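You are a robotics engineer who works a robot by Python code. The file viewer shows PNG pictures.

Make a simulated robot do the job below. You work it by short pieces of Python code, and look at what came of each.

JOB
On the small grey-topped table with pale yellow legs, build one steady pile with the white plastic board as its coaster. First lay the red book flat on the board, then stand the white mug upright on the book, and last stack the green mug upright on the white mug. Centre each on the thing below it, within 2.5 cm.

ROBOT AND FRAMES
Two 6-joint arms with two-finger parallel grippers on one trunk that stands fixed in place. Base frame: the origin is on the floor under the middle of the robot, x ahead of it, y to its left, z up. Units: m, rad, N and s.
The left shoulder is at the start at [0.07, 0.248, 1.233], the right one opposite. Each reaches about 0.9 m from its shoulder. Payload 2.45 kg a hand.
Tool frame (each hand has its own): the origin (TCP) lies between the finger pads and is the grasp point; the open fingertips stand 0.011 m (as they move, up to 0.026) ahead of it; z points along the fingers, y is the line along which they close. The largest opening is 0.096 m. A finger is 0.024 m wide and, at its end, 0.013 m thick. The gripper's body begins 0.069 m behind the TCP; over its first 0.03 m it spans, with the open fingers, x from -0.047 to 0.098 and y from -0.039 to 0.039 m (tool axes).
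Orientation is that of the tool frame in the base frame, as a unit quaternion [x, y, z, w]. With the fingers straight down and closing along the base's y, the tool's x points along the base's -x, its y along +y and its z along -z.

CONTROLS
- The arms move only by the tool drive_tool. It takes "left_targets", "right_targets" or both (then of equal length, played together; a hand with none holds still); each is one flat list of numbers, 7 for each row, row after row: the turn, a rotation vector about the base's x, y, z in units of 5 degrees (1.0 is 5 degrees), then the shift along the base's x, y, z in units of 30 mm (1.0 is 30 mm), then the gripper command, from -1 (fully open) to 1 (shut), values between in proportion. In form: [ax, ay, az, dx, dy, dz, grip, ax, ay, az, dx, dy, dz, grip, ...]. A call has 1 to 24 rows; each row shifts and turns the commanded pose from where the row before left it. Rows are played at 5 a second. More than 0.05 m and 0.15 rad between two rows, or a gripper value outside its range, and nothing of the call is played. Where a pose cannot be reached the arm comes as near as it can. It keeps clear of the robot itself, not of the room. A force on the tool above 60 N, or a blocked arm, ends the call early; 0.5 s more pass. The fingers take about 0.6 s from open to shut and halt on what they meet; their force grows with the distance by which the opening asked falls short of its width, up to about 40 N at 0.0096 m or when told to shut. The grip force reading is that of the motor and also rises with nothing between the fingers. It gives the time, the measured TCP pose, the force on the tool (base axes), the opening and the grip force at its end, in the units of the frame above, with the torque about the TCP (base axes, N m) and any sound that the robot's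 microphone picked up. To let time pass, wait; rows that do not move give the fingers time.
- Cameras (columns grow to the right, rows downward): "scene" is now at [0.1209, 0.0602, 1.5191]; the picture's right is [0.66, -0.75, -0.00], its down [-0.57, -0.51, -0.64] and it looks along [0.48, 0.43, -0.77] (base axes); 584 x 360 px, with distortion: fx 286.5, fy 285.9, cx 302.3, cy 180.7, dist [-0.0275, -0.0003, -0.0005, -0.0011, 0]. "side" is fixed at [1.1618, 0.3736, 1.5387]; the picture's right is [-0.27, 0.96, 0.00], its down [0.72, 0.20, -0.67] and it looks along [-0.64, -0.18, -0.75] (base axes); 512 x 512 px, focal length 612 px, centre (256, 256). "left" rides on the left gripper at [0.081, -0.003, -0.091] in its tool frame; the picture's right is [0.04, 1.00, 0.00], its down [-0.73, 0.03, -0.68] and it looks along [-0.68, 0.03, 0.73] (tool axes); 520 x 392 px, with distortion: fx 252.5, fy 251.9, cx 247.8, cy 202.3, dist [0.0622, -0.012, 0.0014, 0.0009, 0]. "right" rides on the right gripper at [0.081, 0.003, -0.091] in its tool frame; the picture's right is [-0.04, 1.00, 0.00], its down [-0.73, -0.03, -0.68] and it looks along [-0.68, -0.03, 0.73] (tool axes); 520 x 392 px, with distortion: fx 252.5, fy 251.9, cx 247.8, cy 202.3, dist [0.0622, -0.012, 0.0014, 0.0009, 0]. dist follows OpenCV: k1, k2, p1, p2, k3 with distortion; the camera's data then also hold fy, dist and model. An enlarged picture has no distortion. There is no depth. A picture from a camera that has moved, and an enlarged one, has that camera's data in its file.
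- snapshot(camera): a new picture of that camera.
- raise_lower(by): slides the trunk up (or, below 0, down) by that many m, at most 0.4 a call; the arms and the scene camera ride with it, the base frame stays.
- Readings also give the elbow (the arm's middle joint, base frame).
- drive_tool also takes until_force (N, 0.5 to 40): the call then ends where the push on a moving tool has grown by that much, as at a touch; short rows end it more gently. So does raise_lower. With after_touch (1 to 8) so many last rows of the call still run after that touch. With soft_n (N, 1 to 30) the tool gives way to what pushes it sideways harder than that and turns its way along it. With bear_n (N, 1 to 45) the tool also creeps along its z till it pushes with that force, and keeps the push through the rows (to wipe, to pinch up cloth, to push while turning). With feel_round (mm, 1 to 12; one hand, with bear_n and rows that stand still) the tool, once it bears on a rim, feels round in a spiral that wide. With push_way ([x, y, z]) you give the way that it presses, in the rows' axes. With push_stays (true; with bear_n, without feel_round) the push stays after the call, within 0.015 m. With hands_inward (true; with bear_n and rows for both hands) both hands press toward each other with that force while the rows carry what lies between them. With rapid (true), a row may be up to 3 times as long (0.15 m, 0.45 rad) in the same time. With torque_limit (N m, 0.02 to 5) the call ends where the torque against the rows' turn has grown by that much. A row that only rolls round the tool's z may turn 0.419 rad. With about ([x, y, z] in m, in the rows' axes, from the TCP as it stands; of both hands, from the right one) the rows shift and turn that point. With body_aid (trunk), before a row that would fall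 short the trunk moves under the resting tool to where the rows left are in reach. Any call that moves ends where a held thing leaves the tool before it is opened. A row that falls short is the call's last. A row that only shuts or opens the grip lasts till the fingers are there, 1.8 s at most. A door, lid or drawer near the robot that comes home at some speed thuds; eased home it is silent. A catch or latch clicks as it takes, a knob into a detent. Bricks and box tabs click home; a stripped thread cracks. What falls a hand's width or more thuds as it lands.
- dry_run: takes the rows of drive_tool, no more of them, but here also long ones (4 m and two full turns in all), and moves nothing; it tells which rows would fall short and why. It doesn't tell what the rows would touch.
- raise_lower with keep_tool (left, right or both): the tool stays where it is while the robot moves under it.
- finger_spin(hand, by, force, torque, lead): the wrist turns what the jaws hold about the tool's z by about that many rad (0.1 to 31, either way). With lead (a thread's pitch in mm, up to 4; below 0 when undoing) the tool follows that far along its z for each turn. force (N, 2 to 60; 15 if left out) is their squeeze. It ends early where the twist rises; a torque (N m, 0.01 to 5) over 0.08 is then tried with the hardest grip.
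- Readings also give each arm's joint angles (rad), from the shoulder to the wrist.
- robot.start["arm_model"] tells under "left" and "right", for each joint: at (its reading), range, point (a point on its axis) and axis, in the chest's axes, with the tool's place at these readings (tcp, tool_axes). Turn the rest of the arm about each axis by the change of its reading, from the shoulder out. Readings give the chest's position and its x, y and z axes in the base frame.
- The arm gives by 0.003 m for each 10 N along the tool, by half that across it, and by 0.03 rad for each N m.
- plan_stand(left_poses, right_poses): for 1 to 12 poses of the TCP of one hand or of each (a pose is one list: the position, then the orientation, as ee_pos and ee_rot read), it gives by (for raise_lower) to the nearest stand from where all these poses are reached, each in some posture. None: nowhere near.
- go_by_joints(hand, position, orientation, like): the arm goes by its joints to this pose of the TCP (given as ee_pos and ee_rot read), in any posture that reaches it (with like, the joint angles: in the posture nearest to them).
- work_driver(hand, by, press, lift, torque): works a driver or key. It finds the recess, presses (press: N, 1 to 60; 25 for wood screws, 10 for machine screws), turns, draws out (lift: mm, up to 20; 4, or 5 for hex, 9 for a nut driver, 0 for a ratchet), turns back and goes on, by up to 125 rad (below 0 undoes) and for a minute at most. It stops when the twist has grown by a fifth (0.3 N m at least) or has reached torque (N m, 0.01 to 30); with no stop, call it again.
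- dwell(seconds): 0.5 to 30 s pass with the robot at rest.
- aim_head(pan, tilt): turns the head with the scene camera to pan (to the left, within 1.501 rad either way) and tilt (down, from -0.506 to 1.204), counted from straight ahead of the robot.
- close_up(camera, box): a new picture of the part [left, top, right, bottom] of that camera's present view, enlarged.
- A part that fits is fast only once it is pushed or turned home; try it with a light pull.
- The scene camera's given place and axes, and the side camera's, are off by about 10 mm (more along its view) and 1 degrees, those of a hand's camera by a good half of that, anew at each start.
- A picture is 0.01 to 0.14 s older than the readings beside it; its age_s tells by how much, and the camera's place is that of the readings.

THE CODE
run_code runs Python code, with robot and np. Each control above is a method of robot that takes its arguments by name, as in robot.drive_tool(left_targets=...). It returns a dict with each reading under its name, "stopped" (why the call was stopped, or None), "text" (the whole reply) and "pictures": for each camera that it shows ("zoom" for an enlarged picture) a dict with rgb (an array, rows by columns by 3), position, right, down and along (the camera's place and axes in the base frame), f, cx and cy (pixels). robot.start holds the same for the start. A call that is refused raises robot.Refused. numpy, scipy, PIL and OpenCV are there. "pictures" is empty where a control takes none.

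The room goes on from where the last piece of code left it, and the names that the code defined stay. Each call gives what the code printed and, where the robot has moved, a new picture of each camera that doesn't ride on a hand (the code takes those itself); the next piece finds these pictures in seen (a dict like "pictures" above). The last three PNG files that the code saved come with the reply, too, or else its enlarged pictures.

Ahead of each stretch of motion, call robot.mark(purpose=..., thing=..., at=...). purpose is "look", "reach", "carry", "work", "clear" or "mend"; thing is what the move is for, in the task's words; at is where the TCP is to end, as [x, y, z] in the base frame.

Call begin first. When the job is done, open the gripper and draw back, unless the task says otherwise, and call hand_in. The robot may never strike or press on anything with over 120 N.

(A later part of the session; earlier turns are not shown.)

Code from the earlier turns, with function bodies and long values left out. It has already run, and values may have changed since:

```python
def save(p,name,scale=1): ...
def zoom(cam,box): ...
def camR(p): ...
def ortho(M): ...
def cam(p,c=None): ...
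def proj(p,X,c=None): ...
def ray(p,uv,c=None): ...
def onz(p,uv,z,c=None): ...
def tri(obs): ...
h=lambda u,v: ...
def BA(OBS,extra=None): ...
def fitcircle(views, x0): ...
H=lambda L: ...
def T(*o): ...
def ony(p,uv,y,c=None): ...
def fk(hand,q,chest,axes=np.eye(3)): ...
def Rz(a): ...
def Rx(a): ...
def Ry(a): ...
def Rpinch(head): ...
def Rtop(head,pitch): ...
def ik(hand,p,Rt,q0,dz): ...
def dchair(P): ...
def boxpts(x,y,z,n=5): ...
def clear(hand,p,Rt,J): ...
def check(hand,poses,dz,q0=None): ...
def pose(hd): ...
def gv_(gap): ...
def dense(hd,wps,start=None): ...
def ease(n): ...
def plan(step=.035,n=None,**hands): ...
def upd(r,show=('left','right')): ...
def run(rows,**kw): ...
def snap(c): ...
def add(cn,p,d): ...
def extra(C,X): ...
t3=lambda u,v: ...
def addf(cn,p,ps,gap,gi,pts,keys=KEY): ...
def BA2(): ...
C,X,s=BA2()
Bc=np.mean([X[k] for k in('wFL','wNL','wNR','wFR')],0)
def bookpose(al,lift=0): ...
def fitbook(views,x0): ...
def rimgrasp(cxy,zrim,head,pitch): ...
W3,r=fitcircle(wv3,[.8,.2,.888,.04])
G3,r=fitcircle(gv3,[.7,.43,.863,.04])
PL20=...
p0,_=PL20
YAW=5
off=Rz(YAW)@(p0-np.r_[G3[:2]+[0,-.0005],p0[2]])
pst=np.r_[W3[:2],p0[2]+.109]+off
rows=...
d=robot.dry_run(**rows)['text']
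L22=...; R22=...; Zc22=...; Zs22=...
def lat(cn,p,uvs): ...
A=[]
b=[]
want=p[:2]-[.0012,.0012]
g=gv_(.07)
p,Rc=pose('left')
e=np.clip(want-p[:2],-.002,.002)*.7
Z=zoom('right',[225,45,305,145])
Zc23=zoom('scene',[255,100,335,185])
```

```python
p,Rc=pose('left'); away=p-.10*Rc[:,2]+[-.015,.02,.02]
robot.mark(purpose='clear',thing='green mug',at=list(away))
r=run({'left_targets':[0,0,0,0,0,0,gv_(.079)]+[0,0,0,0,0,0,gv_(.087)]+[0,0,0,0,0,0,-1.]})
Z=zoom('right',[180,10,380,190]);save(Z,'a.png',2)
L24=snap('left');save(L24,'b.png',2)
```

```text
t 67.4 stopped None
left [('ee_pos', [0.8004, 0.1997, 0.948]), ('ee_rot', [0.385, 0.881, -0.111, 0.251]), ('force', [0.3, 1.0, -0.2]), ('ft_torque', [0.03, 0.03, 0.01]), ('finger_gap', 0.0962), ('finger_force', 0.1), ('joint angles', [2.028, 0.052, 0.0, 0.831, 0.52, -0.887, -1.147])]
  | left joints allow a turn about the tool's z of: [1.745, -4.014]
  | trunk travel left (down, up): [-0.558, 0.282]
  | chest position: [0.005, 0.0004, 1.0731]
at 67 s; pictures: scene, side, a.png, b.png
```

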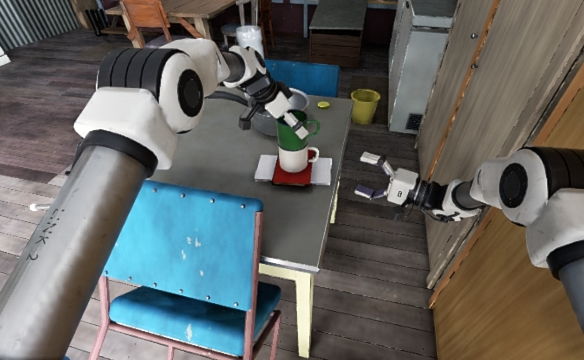

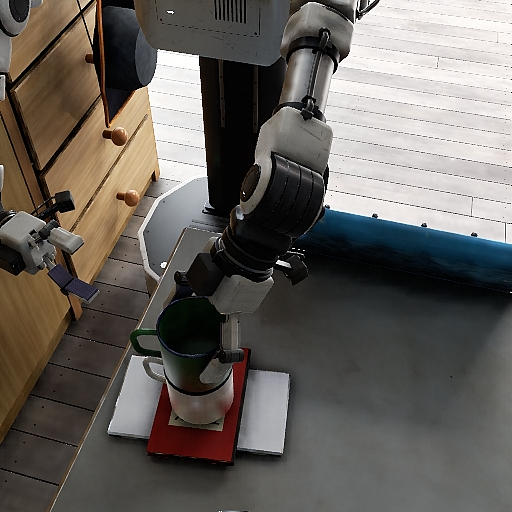

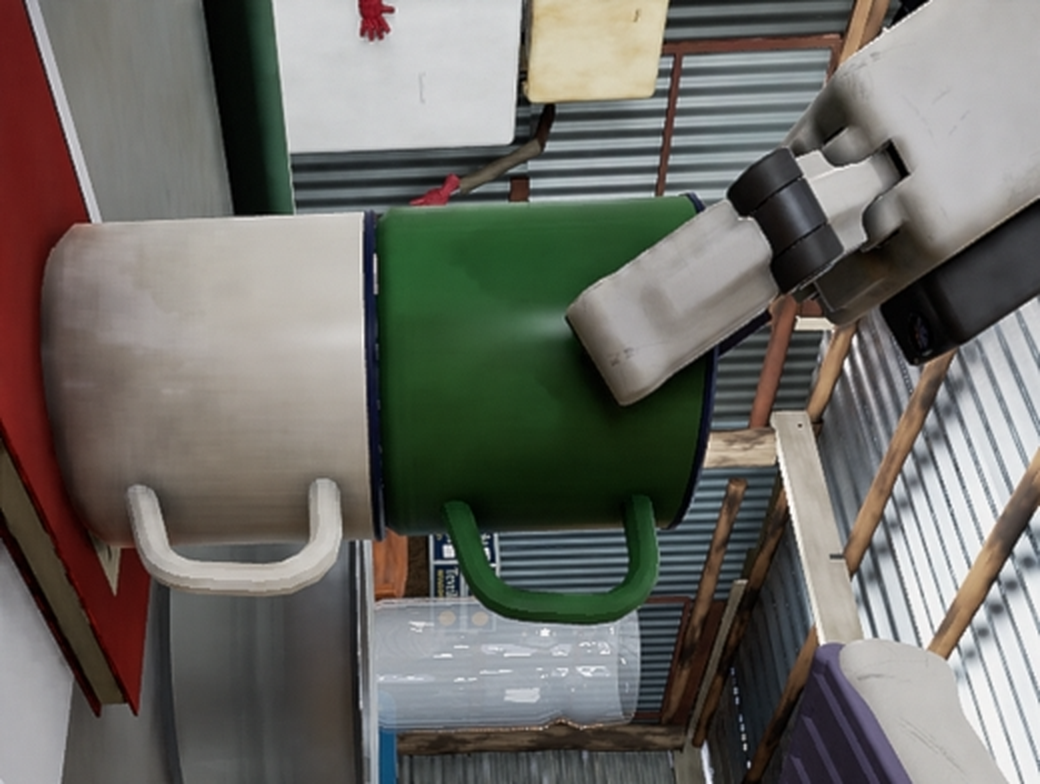

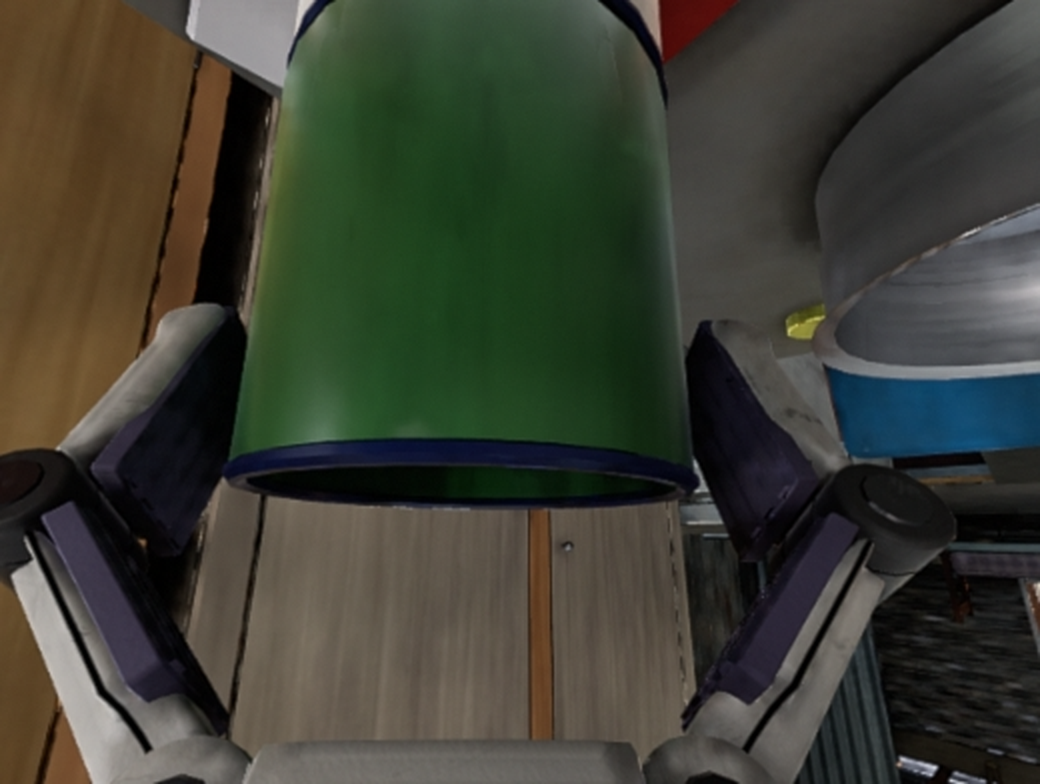

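```python
p,Rc=pose('left'); away=p-.13*Rc[:,2]+[-.04,.043,0]
robot.mark(purpose='clear',thing='green mug',at=list(away))
rows,tr=plan(n=10,left=[(p-.04*Rc[:,2],None,.096),(p-.08*Rc[:,2],None,.096),(away,None,.096)])
d=robot.dry_run(**rows)['text'];print(d)
if d.startswith('every'):
    r=run(rows)
    R25=zoom('right',[150,0,370,200]);save(R25,'a.png',2)
    Zs25=zoom('side',[95,280,305,490]);save(Zs25,'b.png',2)
    Zc25=zoom('scene',[250,100,340,195]);save(Zc25,'c.png',2)
```

```text
every row is in reach
t 70.5 stopped None
left [('ee_pos', [0.7146, 0.2925, 1.0584]), ('ee_rot', [0.385, 0.881, -0.111, 0.251]), ('force', [-0.9, -0.9, -0.8]), ('ft_torque', [-0.02, -0.01, -0.02]), ('finger_gap', 0.0962), ('finger_force', 0.0), ('joint angles', [2.409, 0.243, 0.0, 1.211, 0.368, -0.908, -1.206])]
  | left joints allow a turn about the tool's z of: [1.745, -4.189]
  | trunk travel left (down, up): [-0.558, 0.282]
  | chest position: [0.0053, 0.0007, 1.0732]
at 71 s; pictures: scene, side, a.png, b.png, c.png
```

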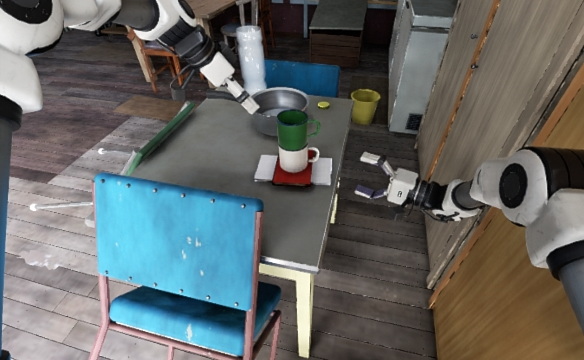

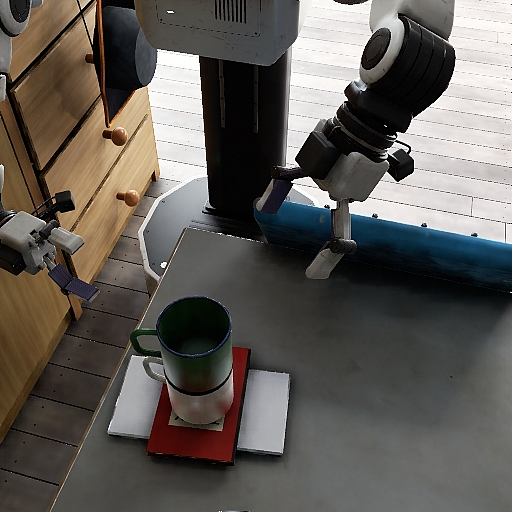

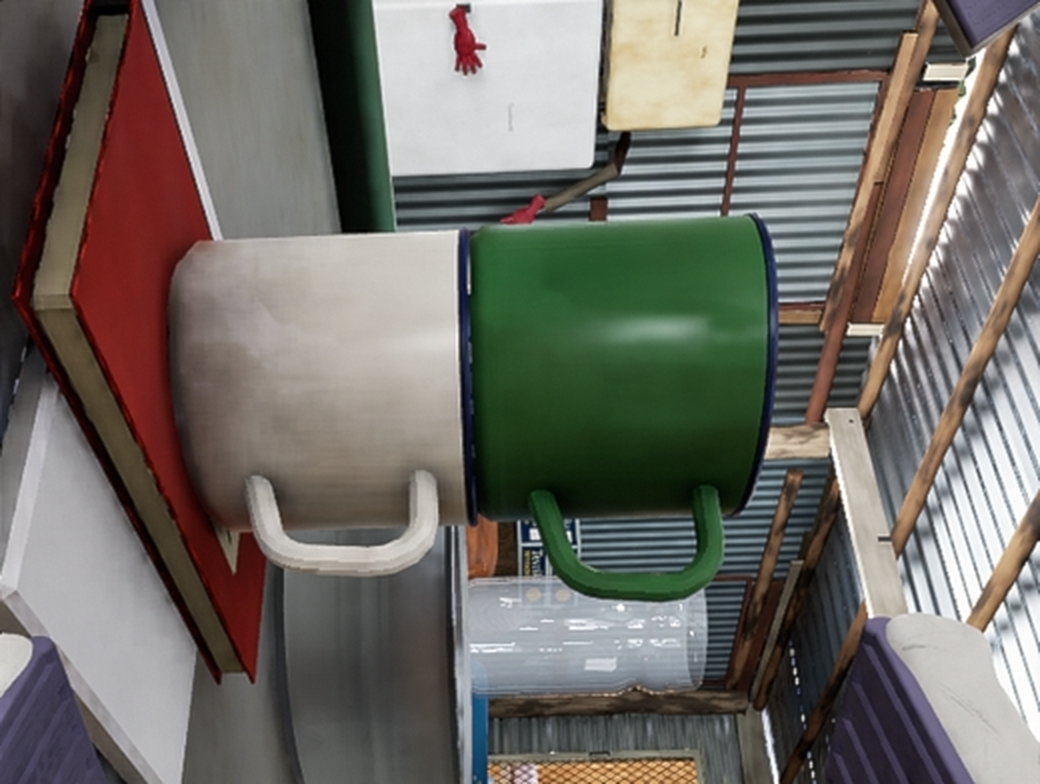

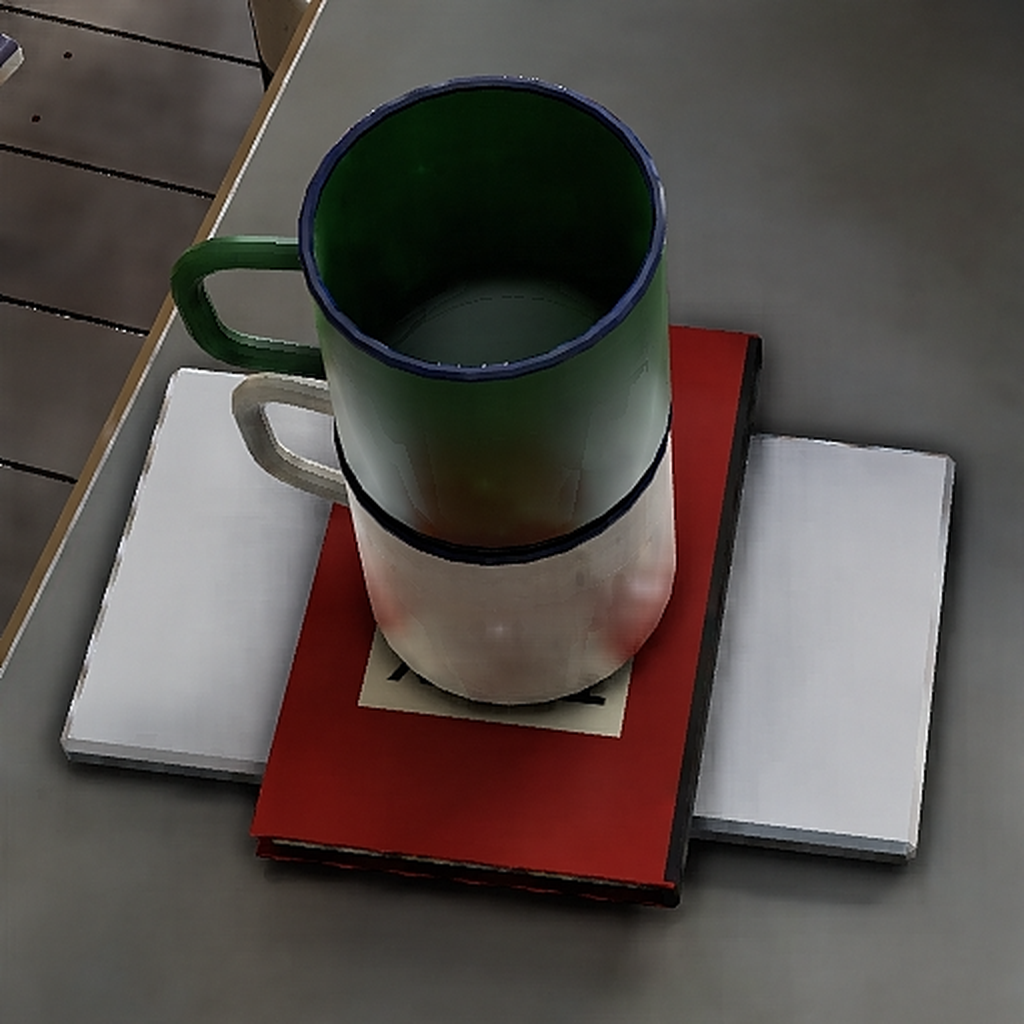

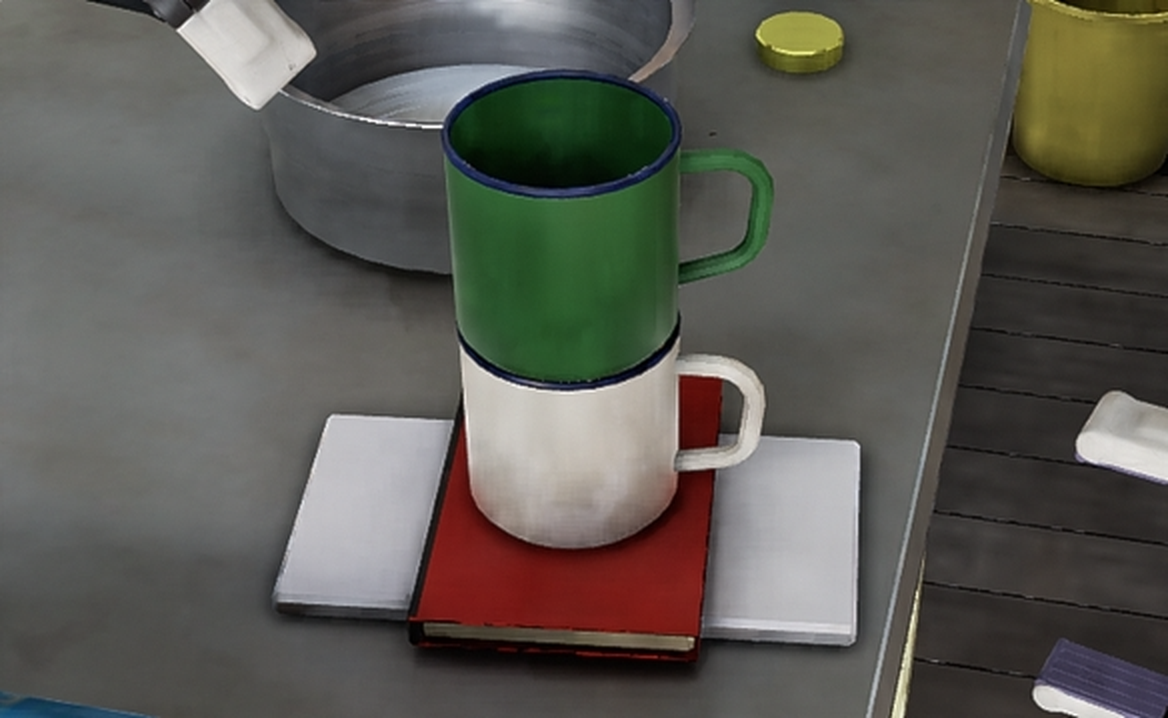

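```python
G4,r=fitcircle([('side',Zs25,H([(500,83),(308,235),(465,372),(659,215),(370,122),(610,120),(360,338),(600,330)])),
 ('scene',Zc25,H([(565,73),(446,135),(562,193),(676,131),(480,92),(645,91),(480,177),(643,174)]))],[.8,.2,.97,.04])
print(G4,np.abs(r).max())
bt2,_=fitbook([('side',Zs25,{'l1':(620,737),'l3':(358,705),'bFR':(250,833),'bFL':(680,884)}),('scene',Zc25,{'bFR':(722,378),'bNR':(700,633),'bNL':(408,617)})],[.8,.2,.805,0,0,.14])
B2=np.mean([onz(Zs25,h(*uv),Bc[2],C['side']) for uv in [(910,843),(947,457),(181,371),(71,738)]],0)
print('board moved',B2-Bc,'book-board',(bt2-B2)[:2],'white-book',W3[:2]-bt2[:2],'green-white',G4[:2]-W3[:2])
```

```text
[0.7998 0.2016 0.9694 0.0408] 0.3940888945690585
top centre [0.8002 0.2001 0.8051] ZYX [ 8.1879  1.4936 -0.3393] res 2.707419276063092
board moved [0.0001 0.0001 0.    ] book-board [-0.0008 -0.0007] white-book [0.001 0.001] green-white [-0.0014  0.0004]
at 71 s; pictures: none, as the robot has not moved
```

Request:
hand_in()

```text
Handed in.
```

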